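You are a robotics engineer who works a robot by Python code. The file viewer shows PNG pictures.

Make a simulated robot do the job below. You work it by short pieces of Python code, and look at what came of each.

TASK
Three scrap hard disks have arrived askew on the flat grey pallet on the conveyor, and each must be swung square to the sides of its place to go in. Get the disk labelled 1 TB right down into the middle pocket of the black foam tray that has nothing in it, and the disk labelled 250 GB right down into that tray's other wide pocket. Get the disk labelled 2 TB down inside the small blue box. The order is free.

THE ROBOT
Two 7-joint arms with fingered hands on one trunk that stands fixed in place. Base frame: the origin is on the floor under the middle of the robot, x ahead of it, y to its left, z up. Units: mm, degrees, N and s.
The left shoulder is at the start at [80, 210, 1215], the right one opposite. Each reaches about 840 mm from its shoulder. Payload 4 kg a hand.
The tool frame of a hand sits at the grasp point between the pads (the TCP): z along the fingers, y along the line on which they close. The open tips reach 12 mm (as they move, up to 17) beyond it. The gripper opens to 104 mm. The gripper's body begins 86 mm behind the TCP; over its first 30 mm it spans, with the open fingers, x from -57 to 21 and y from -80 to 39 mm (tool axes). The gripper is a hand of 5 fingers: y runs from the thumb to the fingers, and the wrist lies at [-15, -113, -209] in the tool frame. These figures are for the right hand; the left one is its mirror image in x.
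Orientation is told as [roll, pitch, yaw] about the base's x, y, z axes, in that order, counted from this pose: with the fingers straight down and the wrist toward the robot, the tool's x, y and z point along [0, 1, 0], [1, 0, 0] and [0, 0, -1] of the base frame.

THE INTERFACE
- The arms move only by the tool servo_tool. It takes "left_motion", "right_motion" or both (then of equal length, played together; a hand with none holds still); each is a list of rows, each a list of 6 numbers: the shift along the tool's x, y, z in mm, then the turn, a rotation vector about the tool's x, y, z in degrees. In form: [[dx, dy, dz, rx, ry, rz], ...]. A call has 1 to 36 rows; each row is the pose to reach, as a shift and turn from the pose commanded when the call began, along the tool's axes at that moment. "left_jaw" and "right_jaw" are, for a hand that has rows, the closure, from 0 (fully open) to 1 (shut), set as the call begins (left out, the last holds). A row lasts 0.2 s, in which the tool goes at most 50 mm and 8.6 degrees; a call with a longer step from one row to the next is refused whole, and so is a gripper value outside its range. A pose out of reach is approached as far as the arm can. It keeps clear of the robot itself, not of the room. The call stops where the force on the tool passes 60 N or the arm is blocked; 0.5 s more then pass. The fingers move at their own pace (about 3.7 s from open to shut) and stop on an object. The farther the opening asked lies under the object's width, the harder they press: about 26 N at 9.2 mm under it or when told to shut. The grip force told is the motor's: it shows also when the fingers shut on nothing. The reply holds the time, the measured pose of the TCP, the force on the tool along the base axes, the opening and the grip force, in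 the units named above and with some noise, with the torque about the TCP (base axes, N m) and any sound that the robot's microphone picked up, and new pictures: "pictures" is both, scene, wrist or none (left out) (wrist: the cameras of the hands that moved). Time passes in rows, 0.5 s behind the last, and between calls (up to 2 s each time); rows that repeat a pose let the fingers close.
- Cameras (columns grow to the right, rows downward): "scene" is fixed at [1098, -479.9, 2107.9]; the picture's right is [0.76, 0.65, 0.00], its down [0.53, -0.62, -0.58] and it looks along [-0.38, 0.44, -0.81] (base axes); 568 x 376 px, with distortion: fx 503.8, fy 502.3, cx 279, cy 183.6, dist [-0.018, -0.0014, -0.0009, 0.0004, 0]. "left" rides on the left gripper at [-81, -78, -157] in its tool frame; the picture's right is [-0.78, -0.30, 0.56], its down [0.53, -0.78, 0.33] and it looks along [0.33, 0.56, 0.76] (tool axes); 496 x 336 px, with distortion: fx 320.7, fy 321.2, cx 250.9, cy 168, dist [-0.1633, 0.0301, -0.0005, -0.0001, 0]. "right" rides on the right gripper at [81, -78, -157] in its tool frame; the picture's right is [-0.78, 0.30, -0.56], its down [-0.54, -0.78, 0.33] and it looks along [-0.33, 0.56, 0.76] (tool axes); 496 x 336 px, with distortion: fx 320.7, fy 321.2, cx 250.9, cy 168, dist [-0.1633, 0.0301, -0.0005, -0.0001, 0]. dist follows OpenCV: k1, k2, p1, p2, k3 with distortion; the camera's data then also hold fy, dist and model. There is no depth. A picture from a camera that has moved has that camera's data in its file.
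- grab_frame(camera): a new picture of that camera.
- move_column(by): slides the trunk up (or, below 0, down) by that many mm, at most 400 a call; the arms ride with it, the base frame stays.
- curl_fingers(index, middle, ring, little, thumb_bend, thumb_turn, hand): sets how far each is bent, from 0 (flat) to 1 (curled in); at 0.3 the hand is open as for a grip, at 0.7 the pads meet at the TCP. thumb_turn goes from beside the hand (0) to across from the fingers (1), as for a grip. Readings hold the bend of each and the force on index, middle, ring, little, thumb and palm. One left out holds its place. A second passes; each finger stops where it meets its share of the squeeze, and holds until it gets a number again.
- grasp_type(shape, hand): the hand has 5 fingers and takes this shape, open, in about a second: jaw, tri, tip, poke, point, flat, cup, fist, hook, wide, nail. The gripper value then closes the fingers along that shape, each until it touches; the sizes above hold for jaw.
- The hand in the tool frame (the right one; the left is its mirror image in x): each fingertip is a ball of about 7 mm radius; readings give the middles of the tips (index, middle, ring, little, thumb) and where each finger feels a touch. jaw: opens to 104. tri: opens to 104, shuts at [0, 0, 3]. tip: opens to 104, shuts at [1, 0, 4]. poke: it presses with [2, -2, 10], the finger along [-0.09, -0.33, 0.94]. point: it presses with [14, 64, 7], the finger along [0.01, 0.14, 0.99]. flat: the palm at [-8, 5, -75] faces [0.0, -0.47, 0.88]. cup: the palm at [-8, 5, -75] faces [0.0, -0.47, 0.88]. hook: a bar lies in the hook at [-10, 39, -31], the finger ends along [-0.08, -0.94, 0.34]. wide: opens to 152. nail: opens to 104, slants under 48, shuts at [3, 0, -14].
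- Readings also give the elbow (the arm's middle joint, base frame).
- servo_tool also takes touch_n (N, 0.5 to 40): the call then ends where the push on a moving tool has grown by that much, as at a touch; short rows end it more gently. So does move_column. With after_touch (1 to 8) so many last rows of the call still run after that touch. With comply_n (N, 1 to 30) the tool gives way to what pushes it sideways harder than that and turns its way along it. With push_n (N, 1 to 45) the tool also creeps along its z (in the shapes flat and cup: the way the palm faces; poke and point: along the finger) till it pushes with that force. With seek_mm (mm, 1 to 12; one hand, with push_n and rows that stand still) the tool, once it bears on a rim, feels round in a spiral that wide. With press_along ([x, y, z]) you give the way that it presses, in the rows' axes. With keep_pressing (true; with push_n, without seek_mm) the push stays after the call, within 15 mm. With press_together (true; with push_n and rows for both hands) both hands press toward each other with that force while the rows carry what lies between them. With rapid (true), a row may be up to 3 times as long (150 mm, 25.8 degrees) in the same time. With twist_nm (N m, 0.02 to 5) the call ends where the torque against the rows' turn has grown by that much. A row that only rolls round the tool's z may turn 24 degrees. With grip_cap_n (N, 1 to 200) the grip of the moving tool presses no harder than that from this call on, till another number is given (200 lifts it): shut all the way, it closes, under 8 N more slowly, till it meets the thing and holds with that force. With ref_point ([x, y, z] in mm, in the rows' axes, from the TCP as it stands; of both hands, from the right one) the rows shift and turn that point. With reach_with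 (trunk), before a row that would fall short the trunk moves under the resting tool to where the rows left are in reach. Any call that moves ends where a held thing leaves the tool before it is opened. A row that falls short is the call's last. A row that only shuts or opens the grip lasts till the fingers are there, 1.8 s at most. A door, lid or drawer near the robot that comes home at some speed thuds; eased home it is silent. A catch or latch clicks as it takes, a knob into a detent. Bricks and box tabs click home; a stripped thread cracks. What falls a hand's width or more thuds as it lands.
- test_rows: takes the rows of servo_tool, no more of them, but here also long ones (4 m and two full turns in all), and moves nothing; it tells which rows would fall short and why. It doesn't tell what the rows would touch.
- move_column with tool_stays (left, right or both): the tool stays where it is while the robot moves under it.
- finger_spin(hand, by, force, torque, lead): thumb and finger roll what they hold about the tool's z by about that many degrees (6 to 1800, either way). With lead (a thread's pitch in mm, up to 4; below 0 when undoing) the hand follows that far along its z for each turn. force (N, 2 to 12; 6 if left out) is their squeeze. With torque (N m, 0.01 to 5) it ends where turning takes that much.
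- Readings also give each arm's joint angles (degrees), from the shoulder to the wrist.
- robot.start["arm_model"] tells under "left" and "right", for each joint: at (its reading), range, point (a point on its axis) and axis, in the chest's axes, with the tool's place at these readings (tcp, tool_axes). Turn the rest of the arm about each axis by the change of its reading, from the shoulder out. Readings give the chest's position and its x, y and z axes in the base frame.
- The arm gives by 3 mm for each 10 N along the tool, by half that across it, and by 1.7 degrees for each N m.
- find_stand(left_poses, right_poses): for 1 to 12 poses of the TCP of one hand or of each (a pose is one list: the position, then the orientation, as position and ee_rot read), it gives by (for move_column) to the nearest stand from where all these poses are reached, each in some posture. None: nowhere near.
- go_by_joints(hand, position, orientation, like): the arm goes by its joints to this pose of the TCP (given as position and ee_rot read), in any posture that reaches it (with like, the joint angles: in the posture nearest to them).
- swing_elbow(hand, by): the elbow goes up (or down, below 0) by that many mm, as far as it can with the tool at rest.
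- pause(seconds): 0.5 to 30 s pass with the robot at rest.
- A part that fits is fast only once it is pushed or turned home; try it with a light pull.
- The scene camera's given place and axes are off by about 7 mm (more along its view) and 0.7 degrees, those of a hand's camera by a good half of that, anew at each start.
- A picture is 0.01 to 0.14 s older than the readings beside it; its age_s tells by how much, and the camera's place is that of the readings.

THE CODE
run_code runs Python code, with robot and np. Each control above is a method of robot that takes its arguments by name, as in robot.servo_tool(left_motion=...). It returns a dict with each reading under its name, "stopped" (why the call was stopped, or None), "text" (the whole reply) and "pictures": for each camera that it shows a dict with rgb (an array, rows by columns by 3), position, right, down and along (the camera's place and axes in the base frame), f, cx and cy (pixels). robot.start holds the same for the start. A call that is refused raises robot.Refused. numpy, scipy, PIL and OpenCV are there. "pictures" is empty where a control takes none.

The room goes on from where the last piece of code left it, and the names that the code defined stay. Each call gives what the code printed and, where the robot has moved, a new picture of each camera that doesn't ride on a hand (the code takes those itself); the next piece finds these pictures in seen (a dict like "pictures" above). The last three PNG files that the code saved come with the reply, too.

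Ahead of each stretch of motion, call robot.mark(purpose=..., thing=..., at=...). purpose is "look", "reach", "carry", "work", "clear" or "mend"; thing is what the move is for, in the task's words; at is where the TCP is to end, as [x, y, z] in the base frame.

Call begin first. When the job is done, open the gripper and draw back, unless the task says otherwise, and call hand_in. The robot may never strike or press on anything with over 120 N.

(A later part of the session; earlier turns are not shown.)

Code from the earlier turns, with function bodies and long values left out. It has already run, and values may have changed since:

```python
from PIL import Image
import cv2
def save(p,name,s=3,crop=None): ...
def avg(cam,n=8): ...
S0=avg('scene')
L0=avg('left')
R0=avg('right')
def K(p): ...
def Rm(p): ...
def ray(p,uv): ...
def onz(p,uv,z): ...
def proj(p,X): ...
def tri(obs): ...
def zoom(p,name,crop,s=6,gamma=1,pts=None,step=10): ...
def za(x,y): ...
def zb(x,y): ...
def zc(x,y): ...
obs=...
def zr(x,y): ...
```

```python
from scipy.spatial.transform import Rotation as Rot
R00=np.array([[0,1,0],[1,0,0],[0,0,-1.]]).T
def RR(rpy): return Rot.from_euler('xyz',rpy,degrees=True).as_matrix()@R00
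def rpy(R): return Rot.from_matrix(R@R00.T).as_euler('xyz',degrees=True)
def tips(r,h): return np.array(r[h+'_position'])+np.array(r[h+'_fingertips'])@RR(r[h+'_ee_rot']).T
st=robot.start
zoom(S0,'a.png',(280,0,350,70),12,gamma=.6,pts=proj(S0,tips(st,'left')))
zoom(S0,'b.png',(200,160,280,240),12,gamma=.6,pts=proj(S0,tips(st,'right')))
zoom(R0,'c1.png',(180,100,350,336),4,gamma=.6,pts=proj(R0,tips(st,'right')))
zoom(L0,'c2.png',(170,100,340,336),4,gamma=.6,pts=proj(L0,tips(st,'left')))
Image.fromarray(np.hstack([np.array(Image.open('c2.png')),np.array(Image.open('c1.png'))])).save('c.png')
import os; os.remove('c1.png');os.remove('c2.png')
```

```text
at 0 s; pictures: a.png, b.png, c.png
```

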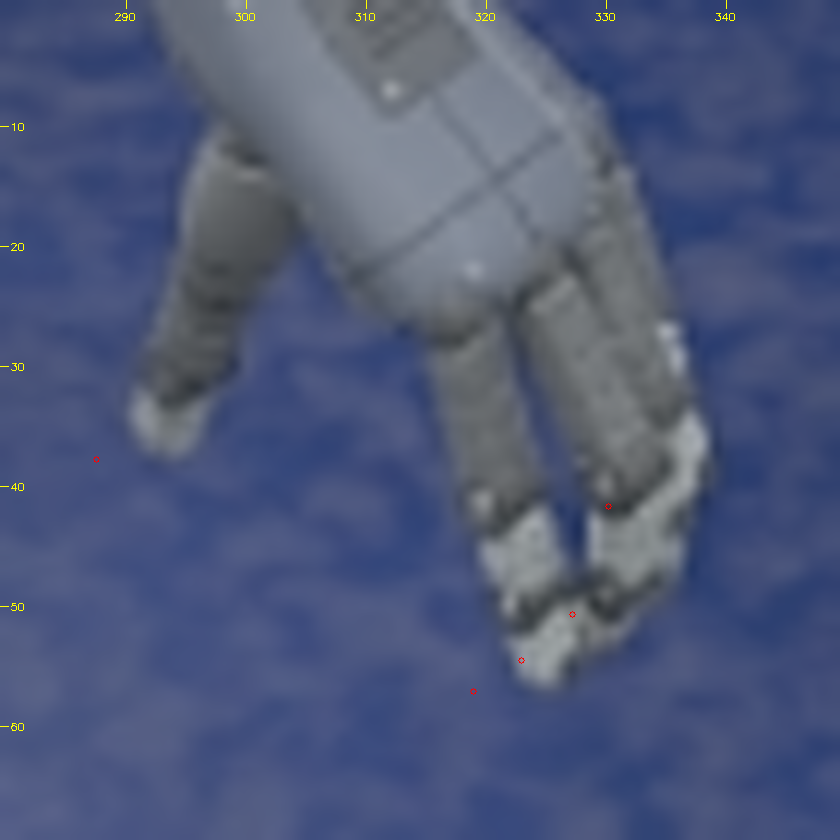

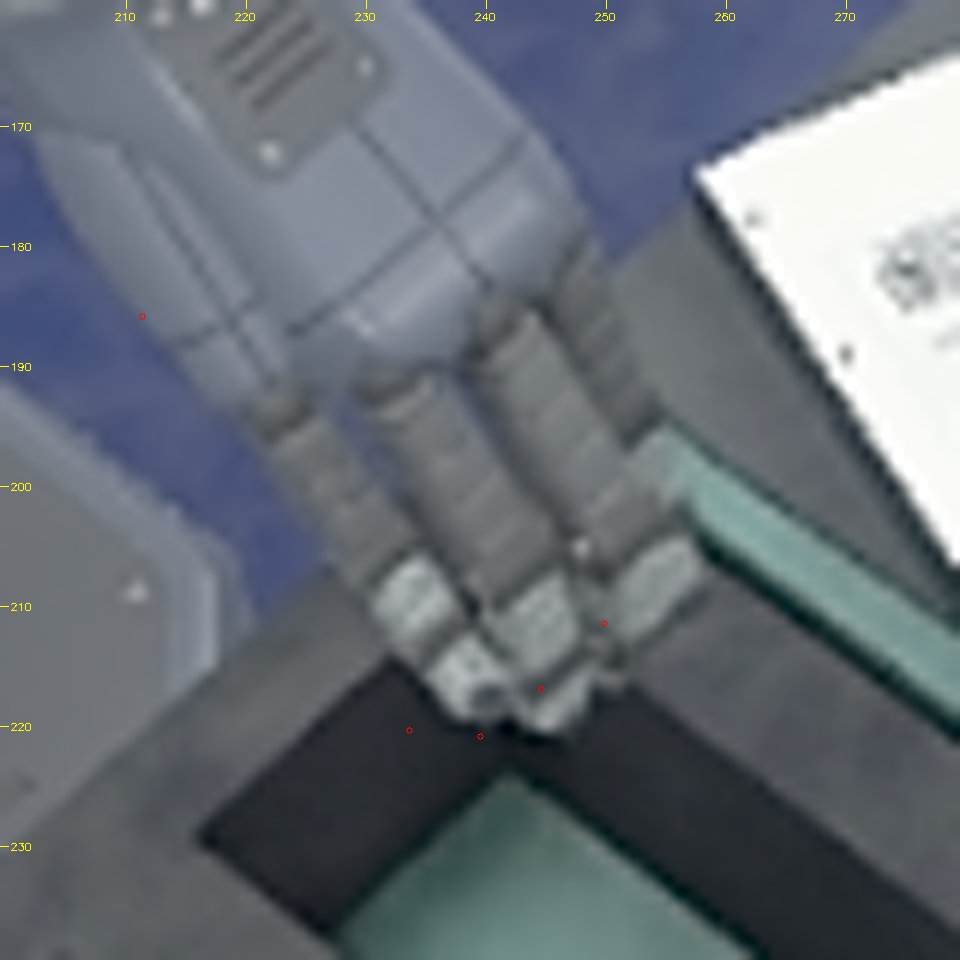

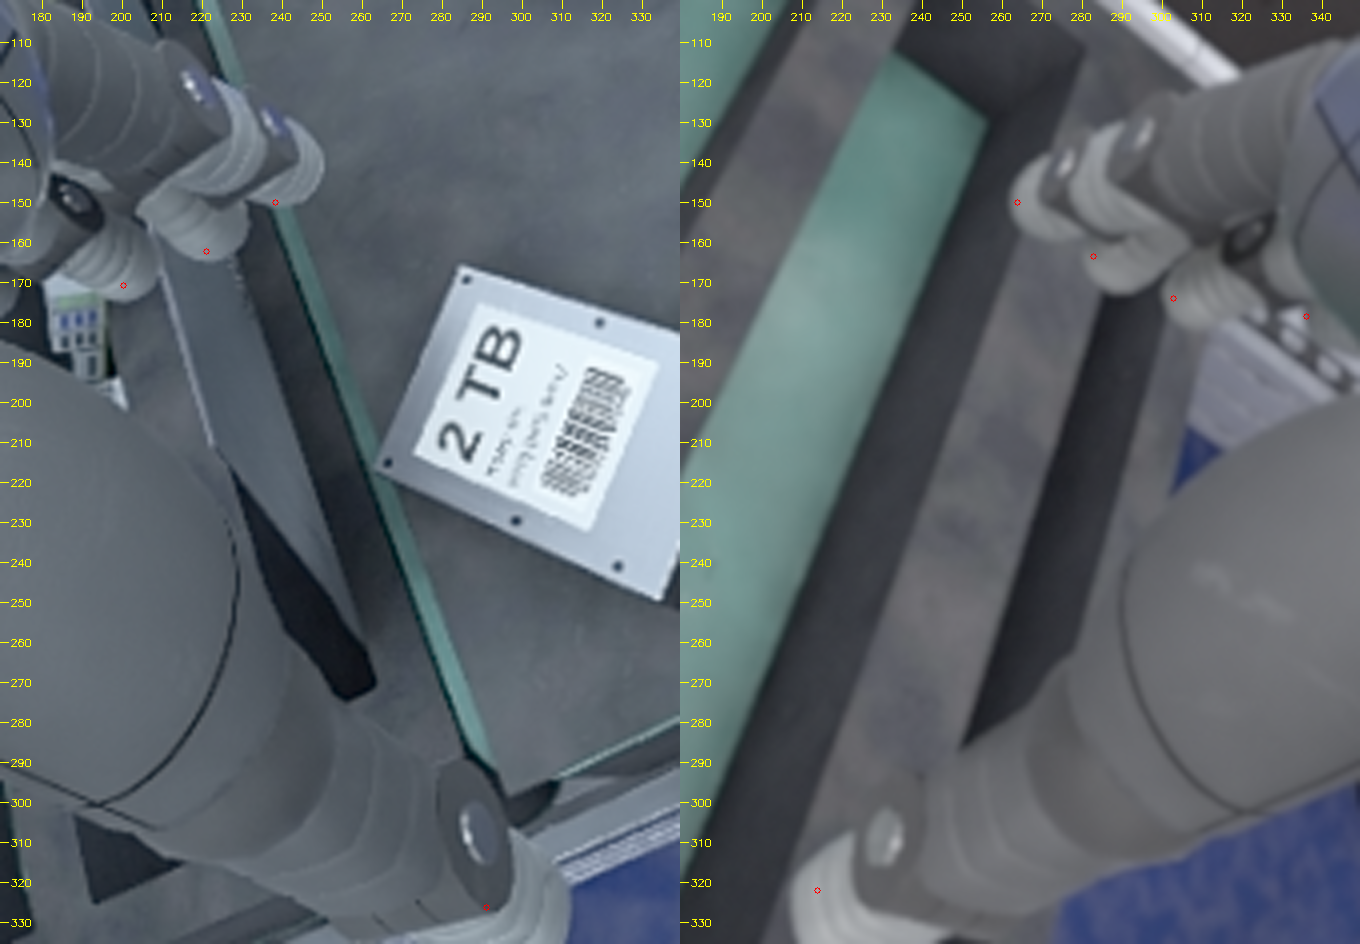

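```python
from scipy.optimize import least_squares
S0['cam']='scene';L0['cam']='left';R0['cam']='right'
def corr(p,c):
    q=dict(p);M=Rm(p)
    q['position']=p['position']+M.T@c[:3]
    M2=Rot.from_rotvec(np.radians(c[3:6])).as_matrix()@M
    q['right'],q['down'],q['along']=M2
    return q
par=dict(scene=np.zeros(6),left=np.zeros(6),right=np.zeros(6),
 d2=[567,481,40],d250=[536,330,25],d1=[535,181,-20],dsz=[147,101.6,26],zt=[880],
 box=[801,310,63,168,106,935],tray=[0,482,1013,50,-50,-93,-193,851,770],toff=np.zeros(3))
def pack(d): return np.concatenate([np.array(v,float) for v in d.values()])
def unpack(x,d):
    o={};i=0
    for k,v in d.items(): o[k]=x[i:i+len(v)];i+=len(v)
    return o
def rect(x,y,th,L,W,z):
    u=np.array([np.cos(np.radians(th)),np.sin(np.radians(th)),0]);v=np.array([-u[1],u[0],0]);c=np.array([x,y,z])
    return dict(TL=c+u*L/2+v*W/2,TR=c+u*L/2-v*W/2,BR=c-u*L/2-v*W/2,BL=c-u*L/2+v*W/2)
def model(q):
    X={};L,W,T=q['dsz'];zt=q['zt'][0]
    for n in ['2','250','1']:
        for k,v in rect(*q['d'+n],L,W,zt).items(): X[n+'_'+k]=v;X[n+'b_'+k]=v-[0,0,T]
    r=rect(*q['box'])
    for i,k in zip('1234',['BL','TL','TR','BR']): X['bx'+i]=r[k];X['bxb'+i]=np.array([*r[k][:2],zt-T])
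    th,xn,xf,al,ar,bl,br,z1,z0=q['tray'];Rz=Rot.from_euler('z',th,degrees=True).as_matrix();c=np.array([600,-70,0])
    for n,l,r_ in [('A',al,ar),('B',bl,br)]:
        for a,x in [('n',xn),('f',xf)]:
            for b,y in [('l',l),('r',r_)]:
                X[f'{n}_{a}{b}']=Rz@(np.array([x,y,z1])-c)+c;X[f'{n}b_{a}{b}']=Rz@(np.array([x,y,z0])-c)+c
    T0=np.array([[6,58.3,3.1],[-11.3,58.8,3.9],[-28,59.7,0],[-43.6,56.8,-19],[-0.2,-59.2,1.9]])+q['toff']
    for h,m in [('left',[-1,1,1]),('right',[1,1,1])]:
        t=np.array(st[h+'_position'])+(T0*m)@RR(st[h+'_ee_rot']).T
        for i in range(5): X[h+str(i)]=t[i]
    return X
obs.update({'left4':[(S0,np.array([293.3,34.7]))],'left0':[(S0,np.array([324.8,54.2])),(L0,np.array([240.5,140.7]))],
 'right3':[(S0,np.array([239,216.8]))],'right2':[(S0,np.array([245,217.5])),(R0,np.array([309.7,172.3]))],
 'right0':[(R0,np.array([272,149.7]))],'right1':[(R0,np.array([290,163.3]))],'left1':[(L0,np.array([221.5,154.7]))],'left2':[(L0,np.array([200.5,165]))]})
def sig(k,p):
    if k[:4] in('left','righ'): return 1 if p['cam']=='scene' else 2.
    if k.startswith('bxb'): return 2.
    if k.startswith('bx'): return .9
    return .5
def res(x,verbose=False):
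    q=unpack(x,par);X=model(q);r=[];cache={}
    for k,o in obs.items():
        for p,uv in o:
            if id(p) not in cache: cache[id(p)]=corr(p,q[p['cam']])
            e=proj(cache[id(p)],X[k])[0]-uv;r+=list(e/sig(k,p))
            if verbose: print(k,p['cam'],e.round(1),end='; ')
    r+=list(q['scene']/[5,5,9,.5,.5,.5])+list(q['left']/[3,3,4,.3,.3,.3])+list(q['right']/[3,3,4,.3,.3,.3])+list(q['toff']/1.5)
    r+=list((q['dsz']-[147,101.6,26])/[2,2,2])
    return np.array(r)
sol=least_squares(res,pack(par),loss='soft_l1',f_scale=2)
Q=unpack(sol.x,par);SD=unpack(np.sqrt(np.diag(np.linalg.inv(sol.jac.T@sol.jac))),par)
np.set_printoptions(suppress=True,linewidth=160)
for k in Q: print(k,Q[k].round(2),SD[k].round(2))
res(sol.x,True);
```

```text
scene [ 0.54  2.06 -3.81  0.25  0.64  0.17] [3.64 3.79 5.83 0.17 0.15 0.16]
left [-1.79  3.84  5.86  0.22  0.17  0.01] [1.59 1.66 2.36 0.23 0.2  0.17]
right [-3.41 -0.37  0.57  0.18  0.14 -0.06] [1.54 1.52 2.   0.2  0.2  0.16]
d2 [560.36 478.62  40.05] [2.03 1.84 0.29]
d250 [530.27 328.35  24.91] [1.86 1.29 0.29]
d1 [530.32 177.95 -19.88] [1.77 1.07 0.31]
dsz [145.69  99.83  22.5 ] [0.8  0.61 1.17]
zt [877.19] [2.86]
box [796.04 309.4   63.05 168.01 107.05 928.12] [2.39 1.49 0.47 1.57 1.55 2.93]
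tray [  -0.08  471.6  1010.3    46.83  -54.25  -97.12 -195.61  843.21  747.25] [0.17 2.21 2.99 1.24 1.57 1.68 2.1  3.29 3.89]
toff [-0.51  0.06 -1.06] [1.07 1.3  1.43]
2_TL scene [0.1 0.1]; 2_TL left [-0.   0.3]; 2_TR scene [ 0.3 -0.2]; 2_TR left [ 0.4 -0.1]; 2_BR scene [-0.2 -0.1]; 2_BR left [-0.3 -0.3]; 2_BL scene [-0.1 -0.2]; 2_BL left [-0.4  0.2]; 250_TL scene [-0.3  0.4]; 250_TL left [-0.  0.]; 250_TR scene [-0. -0.]; 250_TR left [-0.3 -0.1]; 250_BR scene [ 0.1 -0. ]; 250_BR left [0.3 0.1]; 250_BL scene [-0.1 -0.1]; 250_BL left [-0.1 -0. ]; 1_TL scene [0.1 0. ]; 1_TL left [-0.2  0.2]; 1_BL scene [-0.2 -0. ]; 1_BL left [ 0.  -0.1]; bx1 scene [-0.1 -0.2]; bx1 left [ 0.3 -0.5]; bx2 scene [0.4 0. ]; bx2 left [0.3 0.4]; bx3 scene [0.3 0.4]; bx3 left [ 0.5 -0.2]; bx4 scene [-0.3 -0.2]; bx4 left [-0.2  0.1]; bx4 right [-0.3 -0.2]; 1_TR scene [ 0.1 -0.1]; 1_TR right [0.  0.1]; 1_BR scene [ 0.1 -0.2]; A_fl scene [0.3 0.2]; A_fl right [-0.2  0.1]; A_fr scene [-0.4 -0.3]; A_fr right [0.3 0.1]; A_nr scene [-0.   0.3]; A_nl right [-0.1 -0.2]; B_fl scene [0.3 0.1]; B_fl right [ 0.2 -0. ]; B_fr right [ 0.1 -0.1]; B_nl scene [-0.1  0.1]; B_nr scene [0.2 0.3]; Ab_nl scene [-0.2 -0.3]; Ab_nl right [0.1 0.2]; Ab_fl right [ 0.4 -0.1]; Ab_fr right [-0.5 -0.1]; Bb_fr right [-0.3  0.4]; Bb_nl scene [-0.1 -0.4]; bxb4 scene [-0.3 -0. ]; bxb4 right [ 0.9 -0.6]; bxb1 scene [-0.2  0.6]; bxb1 left [-0.2  0.6]; bxb2 left [-0.9 -0.1]; bxb3 scene [ 0.9 -1.1]; 2b_TR scene [-0.1  0.2]; 2b_BL left [ 0.3 -0.3]; 2b_BR left [0.1 0.2]; 250b_TR scene [0.2 0. ]; 1b_TL scene [-0.1  0.4]; left4 scene [0.3 0.1]; left0 scene [0.3 0.1]; left0 left [-0.   0.4]; right3 scene [-0.1  0. ]; right2 scene [ 0.2 -0. ]; right2 right [-0.1 -0. ]; right0 right [-0.3 -0.1]; right1 right [-0.7 -0.5]; left1 left [0.4 0.4]; left2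 left [-0.   0.2];
at 0 s; pictures: none, as the robot has not moved
```

```python
zoom(S0,'a.png',(340,40,568,210),6,gamma=.55)
zoom(L0,'b.png',(255,115,400,260),9,gamma=.5)
zoom(L0,'c.png',(380,60,496,235),8,gamma=.5)
```

```text
at 0 s; pictures: a.png, b.png, c.png
```

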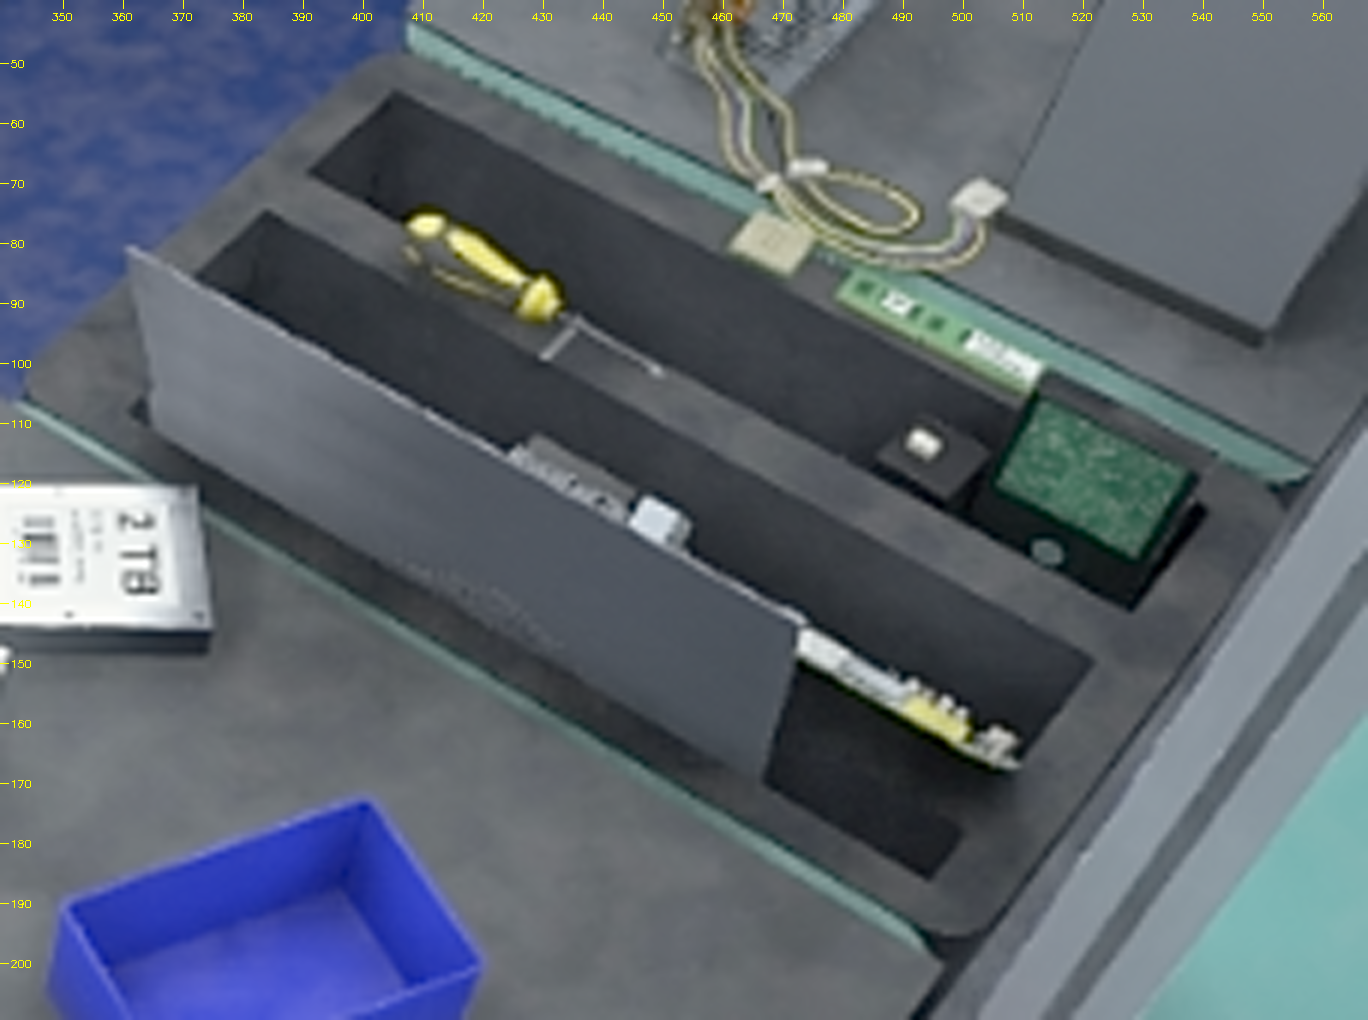

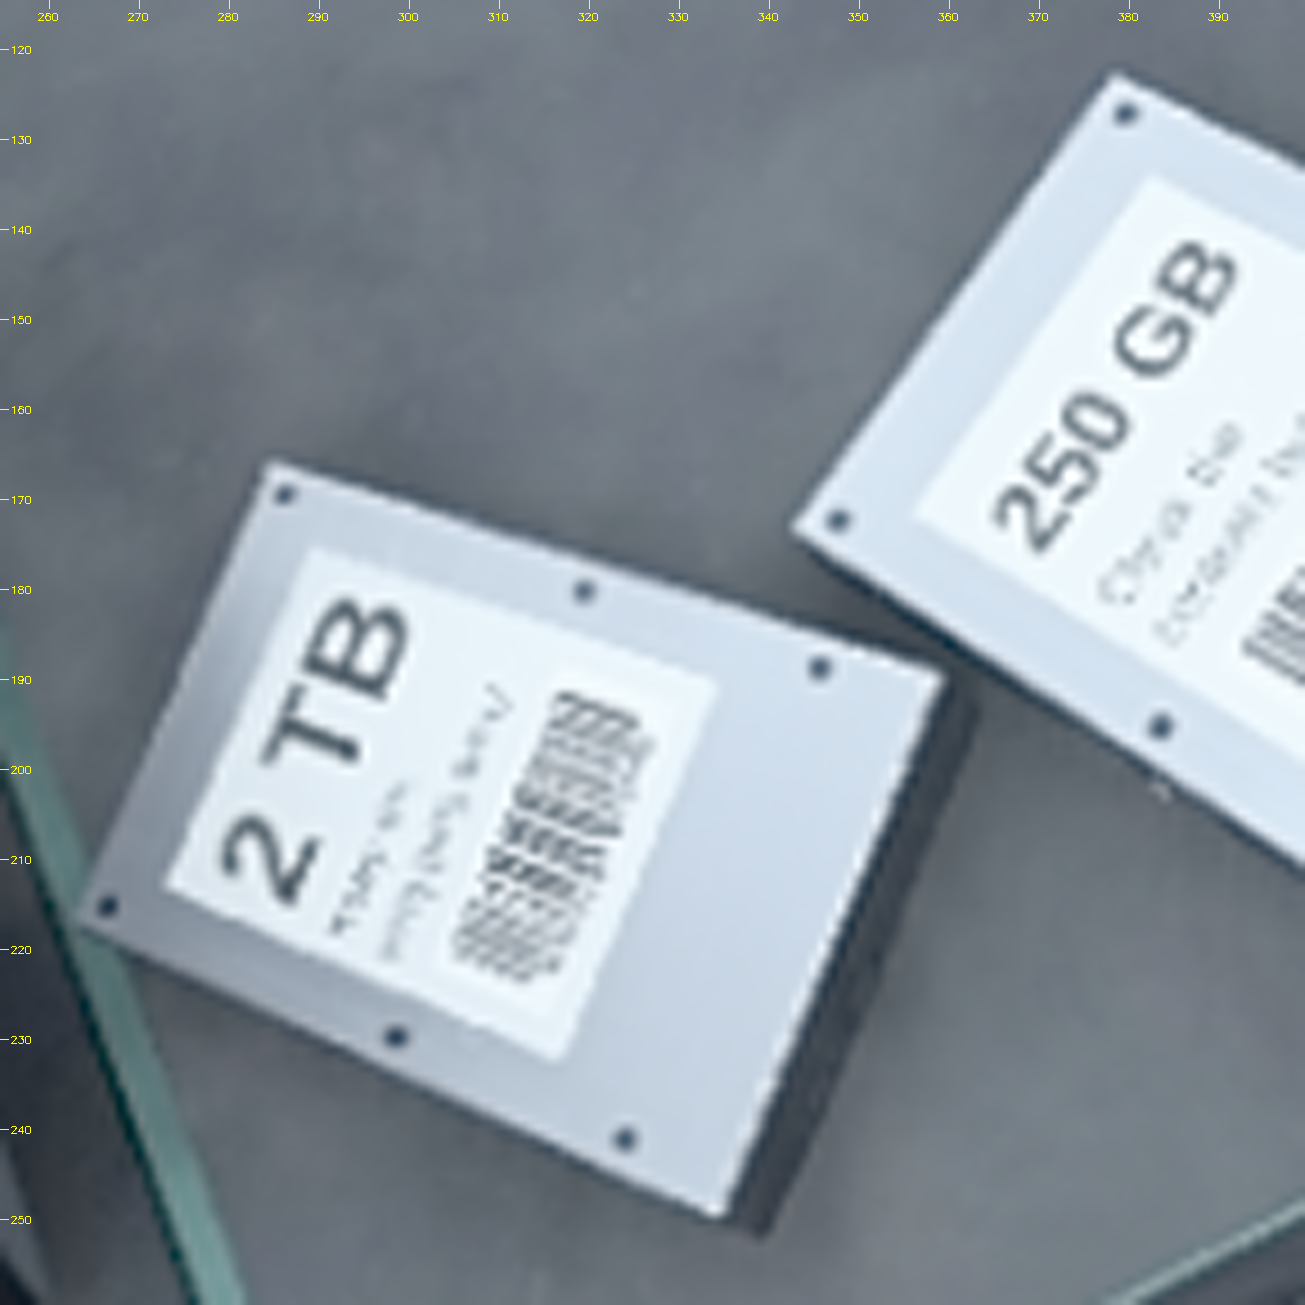

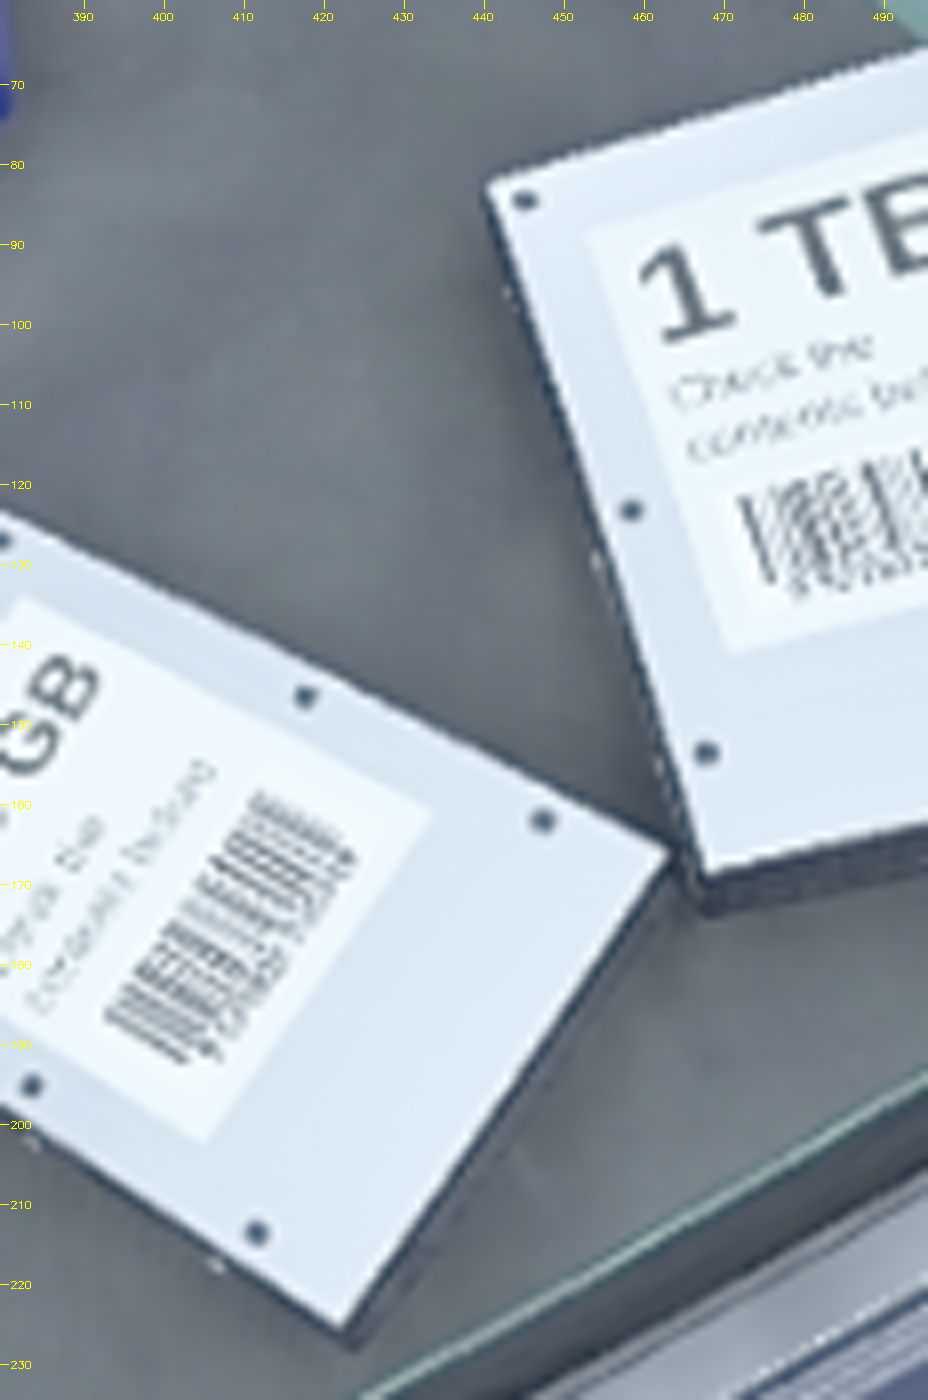

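```python
from scipy.ndimage import map_coordinates, gaussian_filter1d
def C(p): return corr(p,Q[p['cam']])
def sample(p,X):
    uv=proj(C(p),X.reshape(-1,3))
    o=np.stack([map_coordinates(p['rgb'][...,c].astype(float),[uv[:,1],uv[:,0]],order=1,cval=0) for c in range(3)],-1)
    return o.reshape(*X.shape[:-1],3)
def topview(p,z,xr,yr,s=2,gamma=.6):
    xs=np.arange(xr[1],xr[0],-1/s);ys=np.arange(yr[1],yr[0],-1/s)
    X=np.stack([*np.meshgrid(xs,ys,indexing='ij'),np.full((len(xs),len(ys)),z)],-1)
    im=(255*(sample(p,X)/255)**gamma).astype(np.uint8).copy()
    for x in range(int(xr[0]//50+1)*50,int(xr[1]),50): cv2.putText(im,'-'+str(x),(0,int((xr[1]-x)*s)+4),0,.4,(255,255,0),1)
    for y in range(int(yr[0]//50+1)*50,int(yr[1]),50): cv2.putText(im,'|'+str(y),(int((yr[1]-y)*s)-2,12),0,.4,(255,255,0),1)
    return im
import matplotlib; matplotlib.use('Agg')
```

```text
Traceback (most recent call last):
  File "code8", line 15, in <module>
    import matplotlib; matplotlib.use('Agg')
    ^^^^^^^^^^^^^^^^^
ModuleNotFoundError: No module named 'matplotlib'
at 0 s; pictures: none, as the robot has not moved
```

```python
from scipy.signal import find_peaks
def edges(p,c,th,along,across,z,thr=1.0,ch=None):
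    u=np.array([np.cos(np.radians(th)),np.sin(np.radians(th)),0]);v=np.array([-u[1],u[0],0])
    a=np.linspace(*along,60);b=np.arange(*across,.2)
    X=np.array([c[0],c[1],z])+a[:,None,None]*u+b[None,:,None]*v
    s=sample(p,X).mean(0); s=s.mean(-1) if ch is None else s[:,ch]
    g=gaussian_filter1d(s,2,order=1)*5
    i,_=find_peaks(abs(g),height=thr)
    return [(round(float(b[k]),1),round(float(g[k]),1)) for k in i]
for xr in [(500,600),(620,750),(780,900)]:
    print('S',xr,edges(S0,(0,0),0,xr,(-330,110),843.2,1.5))
    print('R',xr,edges(R0,(0,0),0,xr,(-230,110),843.2,1.0))
for n in ['2','250','1']:
    d=Q['d'+n]
    for p in (L0,S0):
        print(n,p['cam'],'W',edges(p,d[:2],d[2],(-50,50),(-75,75),877.2,2.5))
        print(n,p['cam'],'L',edges(p,d[:2],d[2]-90,(-30,30),(-100,-62),877.2,2.5),edges(p,d[:2],d[2]-90,(-30,30),(62,100),877.2,2.5))
Image.fromarray(topview(S0,877,(350,1100),(-350,750),1.3)).save('a.png')
Image.fromarray(np.hstack([topview(S0,928,(680,920),(190,430),3),topview(L0,928,(680,920),(190,430),3)])).save('b.png')
Image.fromarray(topview(L0,877,(350,750),(100,750),2)).save('c.png')
```

```text
S (500, 600) [(-329.4, -4.9), (-319.8, 8.3), (-291.2, -5.4), (-265.6, -5.1), (-248.6, 9.1), (-196.6, 4.6), (-124.4, -9.9), (-96.4, 7.7), (-55.6, 4.4), (9.4, -10.7), (22.8, 2.6), (48.0, 5.1), (86.2, -9.5), (93.6, 17.2), (99.2, -1.7), (109.0, -12.8)]
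R (500, 600) [(-226.2, 2.5), (-221.0, 2.5), (-218.0, 1.8), (-216.4, 3.3), (-212.4, -1.1), (-209.4, -1.4), (-207.4, -1.7), (-205.0, -2.4), (-202.6, -2.4), (-200.4, -2.6), (-197.4, -2.3), (-195.4, -3.7), (-156.8, 8.3), (-149.6, 2.6), (-145.2, 2.5), (-140.6, 2.0), (-136.0, 1.8), (-131.4, 1.8), (-127.0, 1.9), (-122.6, 1.8), (-118.0, 1.4), (-113.8, 1.6), (-109.4, 1.2), (-100.6, 1.1), (-95.2, -11.9), (-87.8, 1.1), (-83.6, 1.3), (-54.2, -8.5), (-45.0, -1.0), (-41.2, 15.5), (-35.2, 1.7), (33.8, -1.7), (37.0, -1.9), (43.8, -14.9), (48.0, 8.9), (79.0, -1.0), (79.8, -1.1), (81.2, -1.2), (82.0, -1.3), (83.2, -1.3), (86.6, -10.5), (92.4, 19.8), (96.2, -2.1), (97.4, -3.0), (98.2, -3.0), (99.6, -3.1), (100.4, -3.1), (101.8, -3.3), (102.6, -3.3), (103.8, -3.2), (105.2, -3.0), (106.0, -2.9), (108.8, -6.8)]
S (620, 750) [(-329.6, -2.4), (-319.8, 10.7), (-291.8, 9.9), (-265.6, -17.3), (-261.0, 1.6), (-248.8, 12.3), (-196.6, 13.0), (-124.4, -14.7), (-96.4, 7.9), (-55.4, 13.5), (9.4, -15.0), (47.8, 8.0), (86.2, -10.1), (93.4, 21.4), (99.0, -1.9), (109.2, -2.7)]
R (620, 750) [(-195.6, -6.3), (-157.4, 11.4), (-147.4, 1.7), (-95.4, -11.9), (-54.4, -5.9), (-46.0, -1.0), (-41.4, 11.4), (-34.0, 1.5), (-27.0, 1.2), (-24.0, 1.1), (-21.2, 1.0), (-19.8, 1.0), (-18.0, 1.1), (-14.6, 1.0), (36.8, -1.4), (43.8, -13.9), (47.8, 8.7), (86.8, -13.5), (92.4, 29.2), (106.4, -3.9), (109.0, -4.5)]
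S (780, 900) [(-319.0, 1.7), (-292.2, 6.0), (-265.4, -9.4), (-248.6, 9.6), (-196.8, 13.3), (-124.6, -16.1), (-96.8, 9.6), (-55.4, 14.3), (9.2, -16.1), (47.6, 9.6), (86.0, -11.0), (93.4, 23.0), (98.8, -2.1)]
R (780, 900) [(-195.8, -4.7), (-185.2, -1.8), (-157.8, 9.2), (-148.0, 1.2), (-95.6, -6.9), (-54.6, -6.1), (-41.6, 9.1), (-33.2, 1.6), (30.8, -1.3), (35.4, -1.3), (43.6, -9.5), (47.6, 8.7), (86.8, -12.0), (92.2, 27.1), (107.4, -3.2)]
2 left W [(-64.6, -6.8), (-49.4, 55.3), (-46.0, -5.8), (-42.0, 2.9), (-36.0, 13.8), (-27.6, -8.5), (-25.6, -9.8), (-23.4, 8.2), (-21.6, -2.9), (-18.6, 3.1), (-16.6, -8.9), (-11.4, 10.8), (-6.2, -8.2), (-4.0, -4.7), (-1.0, -8.8), (1.0, 10.8), (4.4, 9.8), (6.2, -11.1), (10.0, 9.0), (11.8, -3.5), (13.4, 4.5), (16.4, -11.1), (19.0, -5.5), (23.0, 3.1), (26.4, 6.9), (29.6, 5.1), (32.4, 2.9), (36.6, -32.2), (46.6, 3.3), (50.0, -38.3)]
2 left L [(-82.4, -7.9), (-72.2, 68.0), (-69.4, -5.3)] [(72.6, -22.2)]
2 scene W [(-70.4, -2.7), (-68.0, -4.4), (-61.4, -3.3), (-53.6, 13.0), (-49.2, 36.9), (-26.4, -9.0), (-20.2, -5.5), (-15.0, 5.1), (-11.8, 5.9), (-11.2, 5.9), (-7.4, -5.9), (-1.0, -4.7), (1.2, 4.8), (12.6, 5.0), (18.4, -6.4), (28.0, 5.4), (34.2, 2.6), (49.0, -31.9)]
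2 scene L [(-76.8, -6.1), (-72.8, 50.2)] [(64.6, -5.0), (71.8, -16.7)]
250 left W [(-52.8, -2.8), (-49.6, 68.1), (-46.4, -5.8), (-41.8, 3.8), (-36.4, 12.3), (-29.2, -6.5), (-23.0, -10.4), (-20.2, 12.7), (-17.6, 4.6), (-15.8, -14.1), (-14.2, 7.3), (-12.8, -5.1), (-11.2, 9.7), (-9.4, -7.4), (-7.8, 6.1), (-6.0, -4.1), (-2.8, 7.8), (0.0, -5.6), (2.4, -5.3), (4.6, -7.2), (7.8, 4.8), (10.8, 6.1), (12.6, -6.1), (13.2, -6.1), (16.6, 6.1), (18.4, -5.3), (20.2, 6.0), (22.8, 2.9), (24.2, -6.9), (26.4, 12.1), (31.0, 4.5), (36.4, -13.4), (42.2, -4.0), (46.6, 5.2), (49.8, -72.1), (52.8, 4.0), (59.0, 8.4)]
250 left L [(-75.0, -7.3), (-72.4, 88.4), (-69.8, -3.2)] [(69.0, 2.8), (72.6, -55.1), (76.2, 2.7)]
250 scene W [(-68.8, -3.3), (-50.4, 36.4), (-30.2, -3.0), (-23.4, -5.3), (-18.8, 3.9), (-14.2, -3.5), (-10.0, 2.7), (-3.6, 3.1), (4.8, -4.4), (20.4, 2.5), (29.0, 5.0), (50.2, -30.4), (58.4, 7.4)]
250 scene L [(-73.0, 39.6)] [(72.2, -45.9), (77.2, 2.6)]
1 left W [(-25.2, 6.0), (-22.6, 6.1), (-19.8, 6.6), (-12.8, 21.9), (-8.0, 6.9), (-6.8, 7.3), (-4.4, -6.1), (0.6, 18.9), (2.6, -5.8), (4.4, 17.6), (5.8, 14.3), (8.0, -5.8), (11.6, -3.2), (12.8, 5.8), (14.8, -10.7), (17.8, 8.1), (19.6, -14.7), (22.8, 7.6), (26.0, 13.8), (28.8, 4.4), (36.0, -10.4), (42.4, -3.7), (46.6, 5.0), (49.6, -84.9), (52.2, 3.3)]
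1 left L [(-72.8, 23.7), (-69.2, 3.2), (-66.0, 3.4)] [(62.8, 3.9), (68.8, 2.7), (72.2, -64.0)]
1 scene W [(-57.4, -5.6), (-49.8, 49.5), (-27.8, -7.4), (-16.2, -3.8), (-12.4, 7.7), (-4.0, -8.6), (0.4, 6.2), (5.4, 4.6), (15.0, -3.2), (21.0, -4.7), (26.4, 8.5), (31.6, 2.7), (49.8, -43.7)]
1 scene L [(-72.8, 35.3)] [(72.2, -45.7), (86.6, 4.9)]
at 0 s; pictures: a.png, b.png, c.png
```

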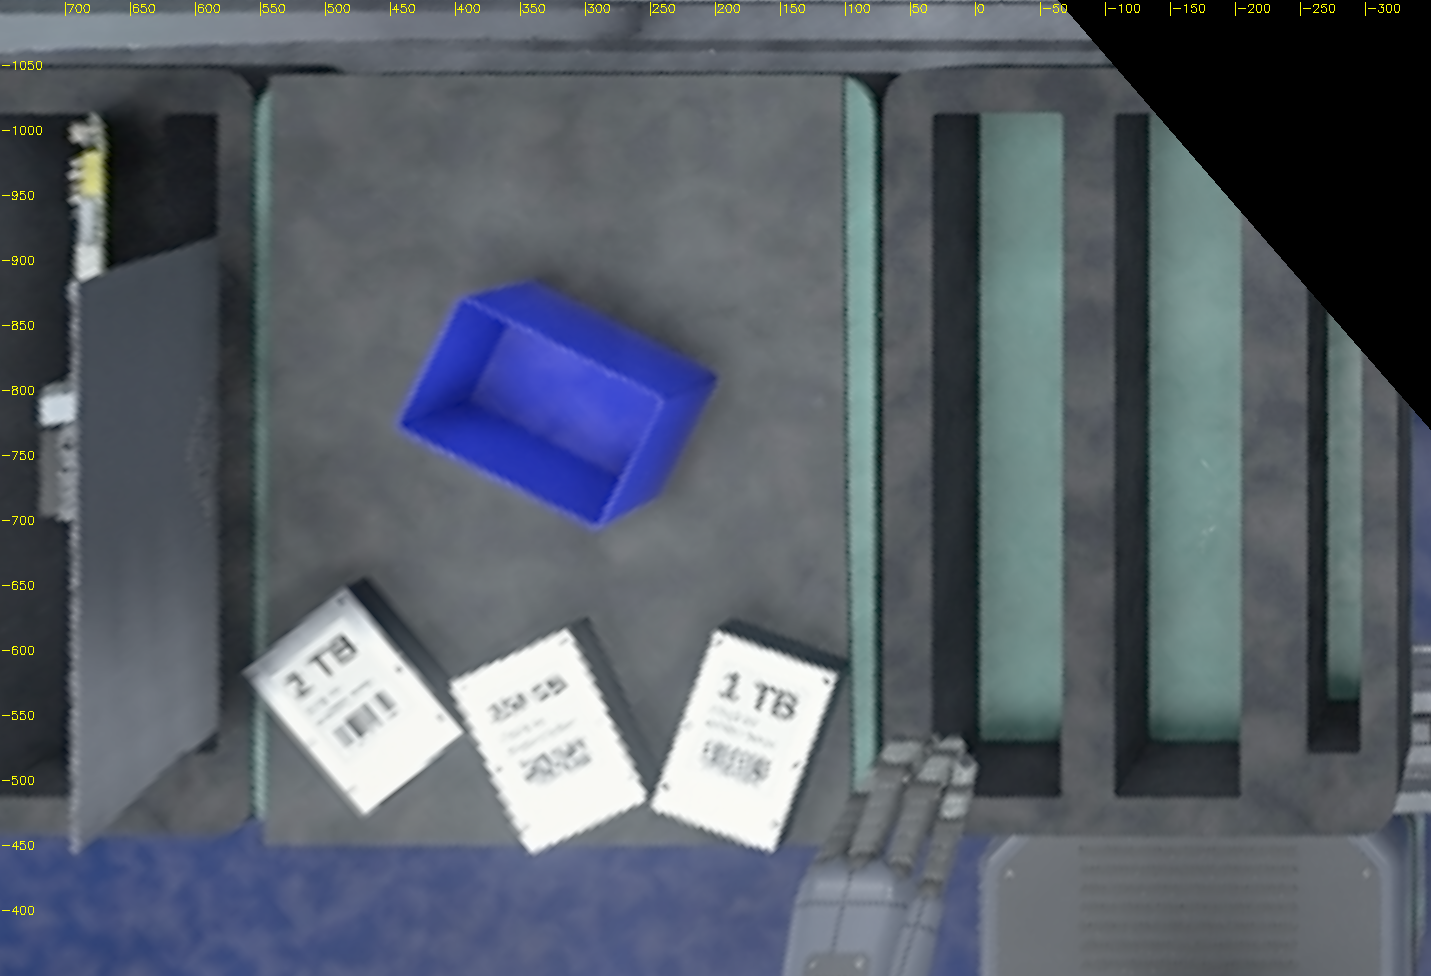

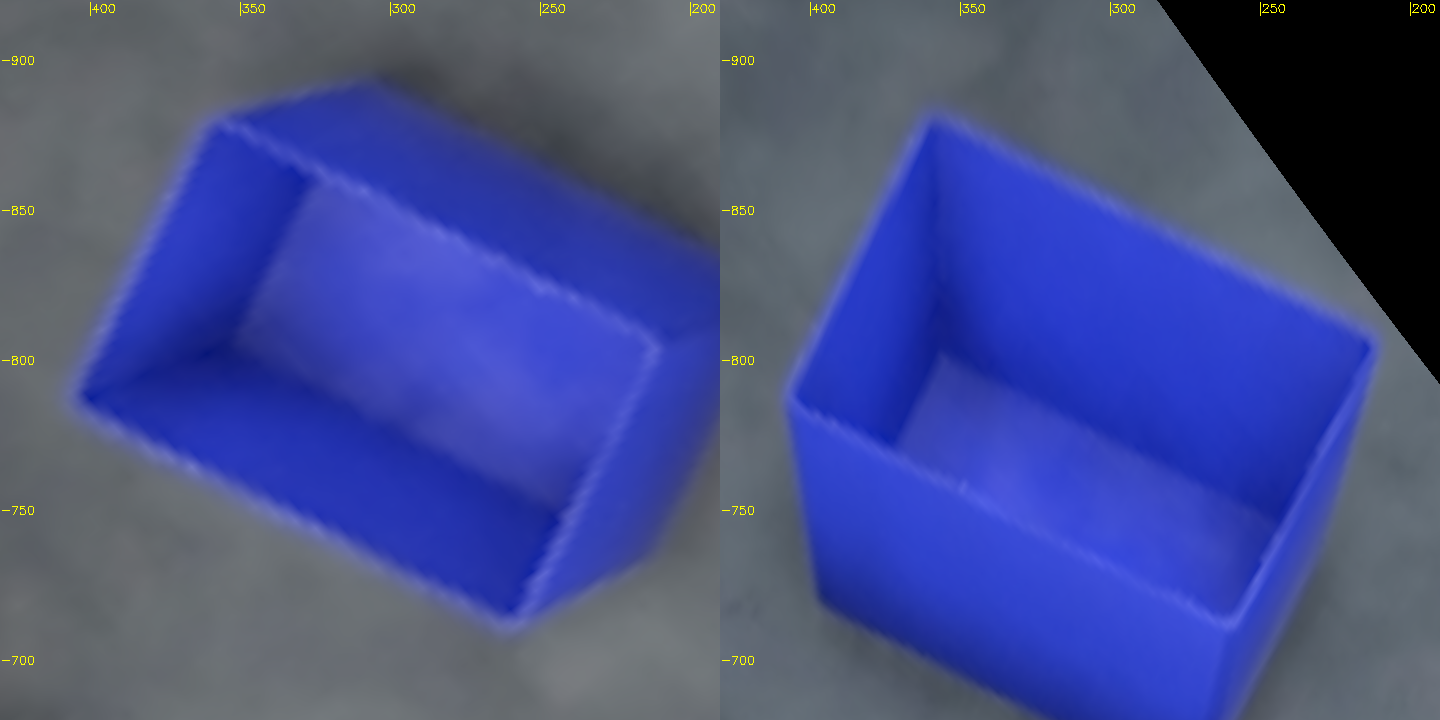

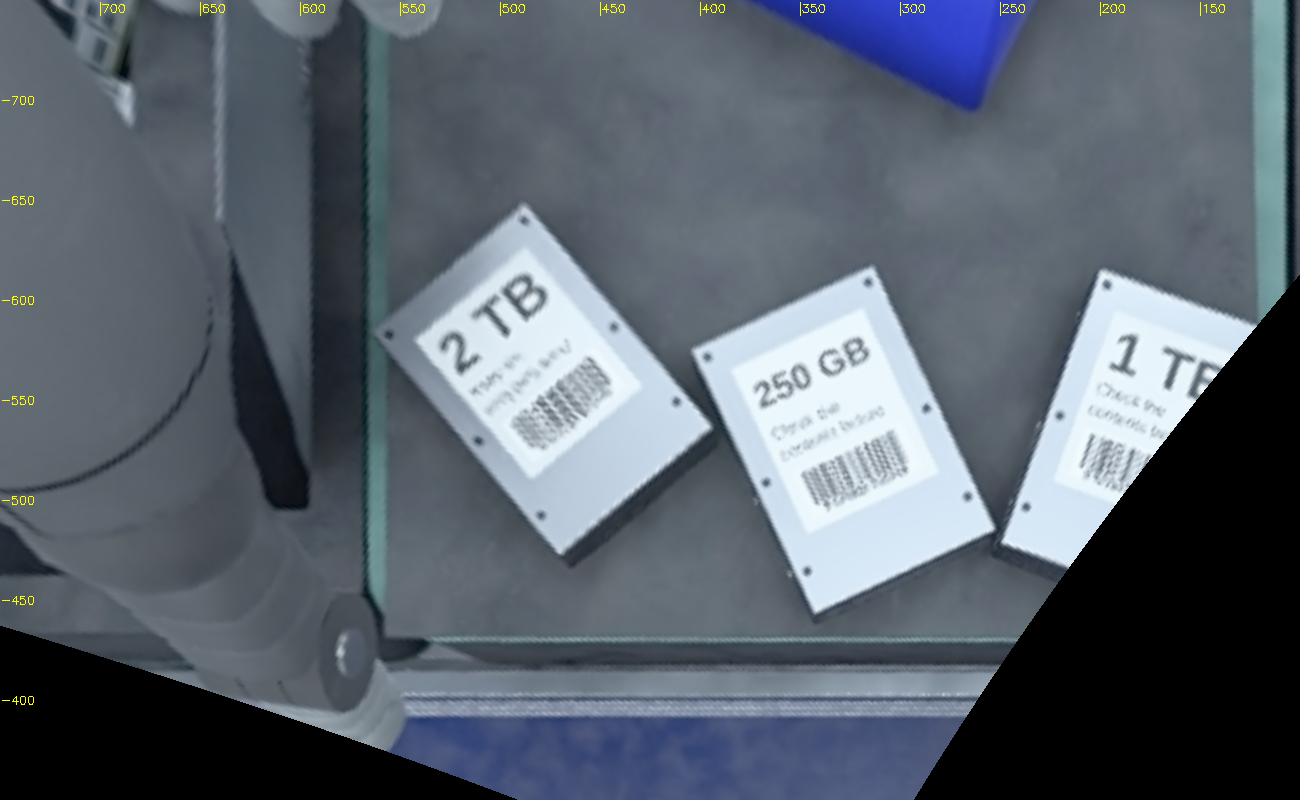

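```python
def profile(p,c,th,along,across,z,step=1):
    u=np.array([np.cos(np.radians(th)),np.sin(np.radians(th)),0]);v=np.array([-u[1],u[0],0])
    a=np.linspace(*along,120);b=np.arange(*across,step)
    X=np.array([c[0],c[1],z])+a[:,None,None]*u+b[None,:,None]*v
    return b,sample(p,X).mean(0)
bx=Q['box']
for p in (S0,L0):
  for nm,th,al,acs in [('W',bx[2],(-60,60),[(-62,-43),(44,63)]),('L',bx[2]-90,(-35,35),[(-93,-74),(75,94)])]:
    for ac in acs:
        b,s=profile(p,bx[:2],th,al,ac,bx[5])
        print(p['cam'],nm,b[0],b[-1]);print('  G',s[:,1].round().astype(int));print('  B',s[:,2].round().astype(int))
zoom(L0,'a.png',(0,70,330,336),4,gamma=.6)
zoom(L0,'b.png',(270,0,390,100),10,gamma=.8)
zoom(S0,'c.png',(0,0,350,240),4,gamma=.7)
```

```text
scene W -62 -44
  G [21 21 20 20 21 24 30 37 43 45 44 40 37 36 35 35 35 35 35]
  B [133 135 137 139 142 148 156 166 174 178 178 176 173 171 171 170 170 170 170]
scene W 44 62
  G [19 19 19 19 19 20 23 30 39 48 56 61 63 63 63 63 64 64 64]
  B [142 142 142 141 140 138 138 138 139 139 135 128 117 106  96  87  81  76  73]
scene L -93 -75
  G [26 26 27 27 27 29 33 38 42 42 37 30 25 22 21 21 22 23 23]
  B [146 148 150 152 154 157 162 167 170 168 161 151 142 137 134 133 132 132 133]
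scene L 75 93
  G [22 22 22 23 25 31 39 47 54 58 58 58 57 57 58 59 59 60 60]
  B [153 153 153 152 152 153 153 152 147 137 124 109  96  86  78  72  69  66  65]
left W -62 -44
  G [58 58 57 56 55 55 55 53 50 45 39 34 31 29 29 28 28 28 28]
  B [ 71  74  79  88  99 114 130 146 160 169 175 179 181 183 184 185 185 184 184]
left W 44 62
  G [31 31 31 31 31 31 31 33 37 40 42 41 37 35 33 33 33 32 32]
  B [176 176 177 178 178 179 181 185 190 195 199 198 195 193 191 190 189 188 188]
left L -93 -75
  G [45 42 39 36 33 31 29 30 35 40 36 25 17 14 15 16 16 16 17]
  B [108 117 126 134 142 149 156 164 173 177 168 150 134 127 125 125 125 126 128]
left L 75 93
  G [21 21 21 21 21 22 24 29 38 47 53 56 56 57 57 58 59 59 60]
  B [160 162 163 164 165 165 165 165 164 158 145 127 108  92  81  74  70  69  68]
at 0 s; pictures: a.png, b.png, c.png
```

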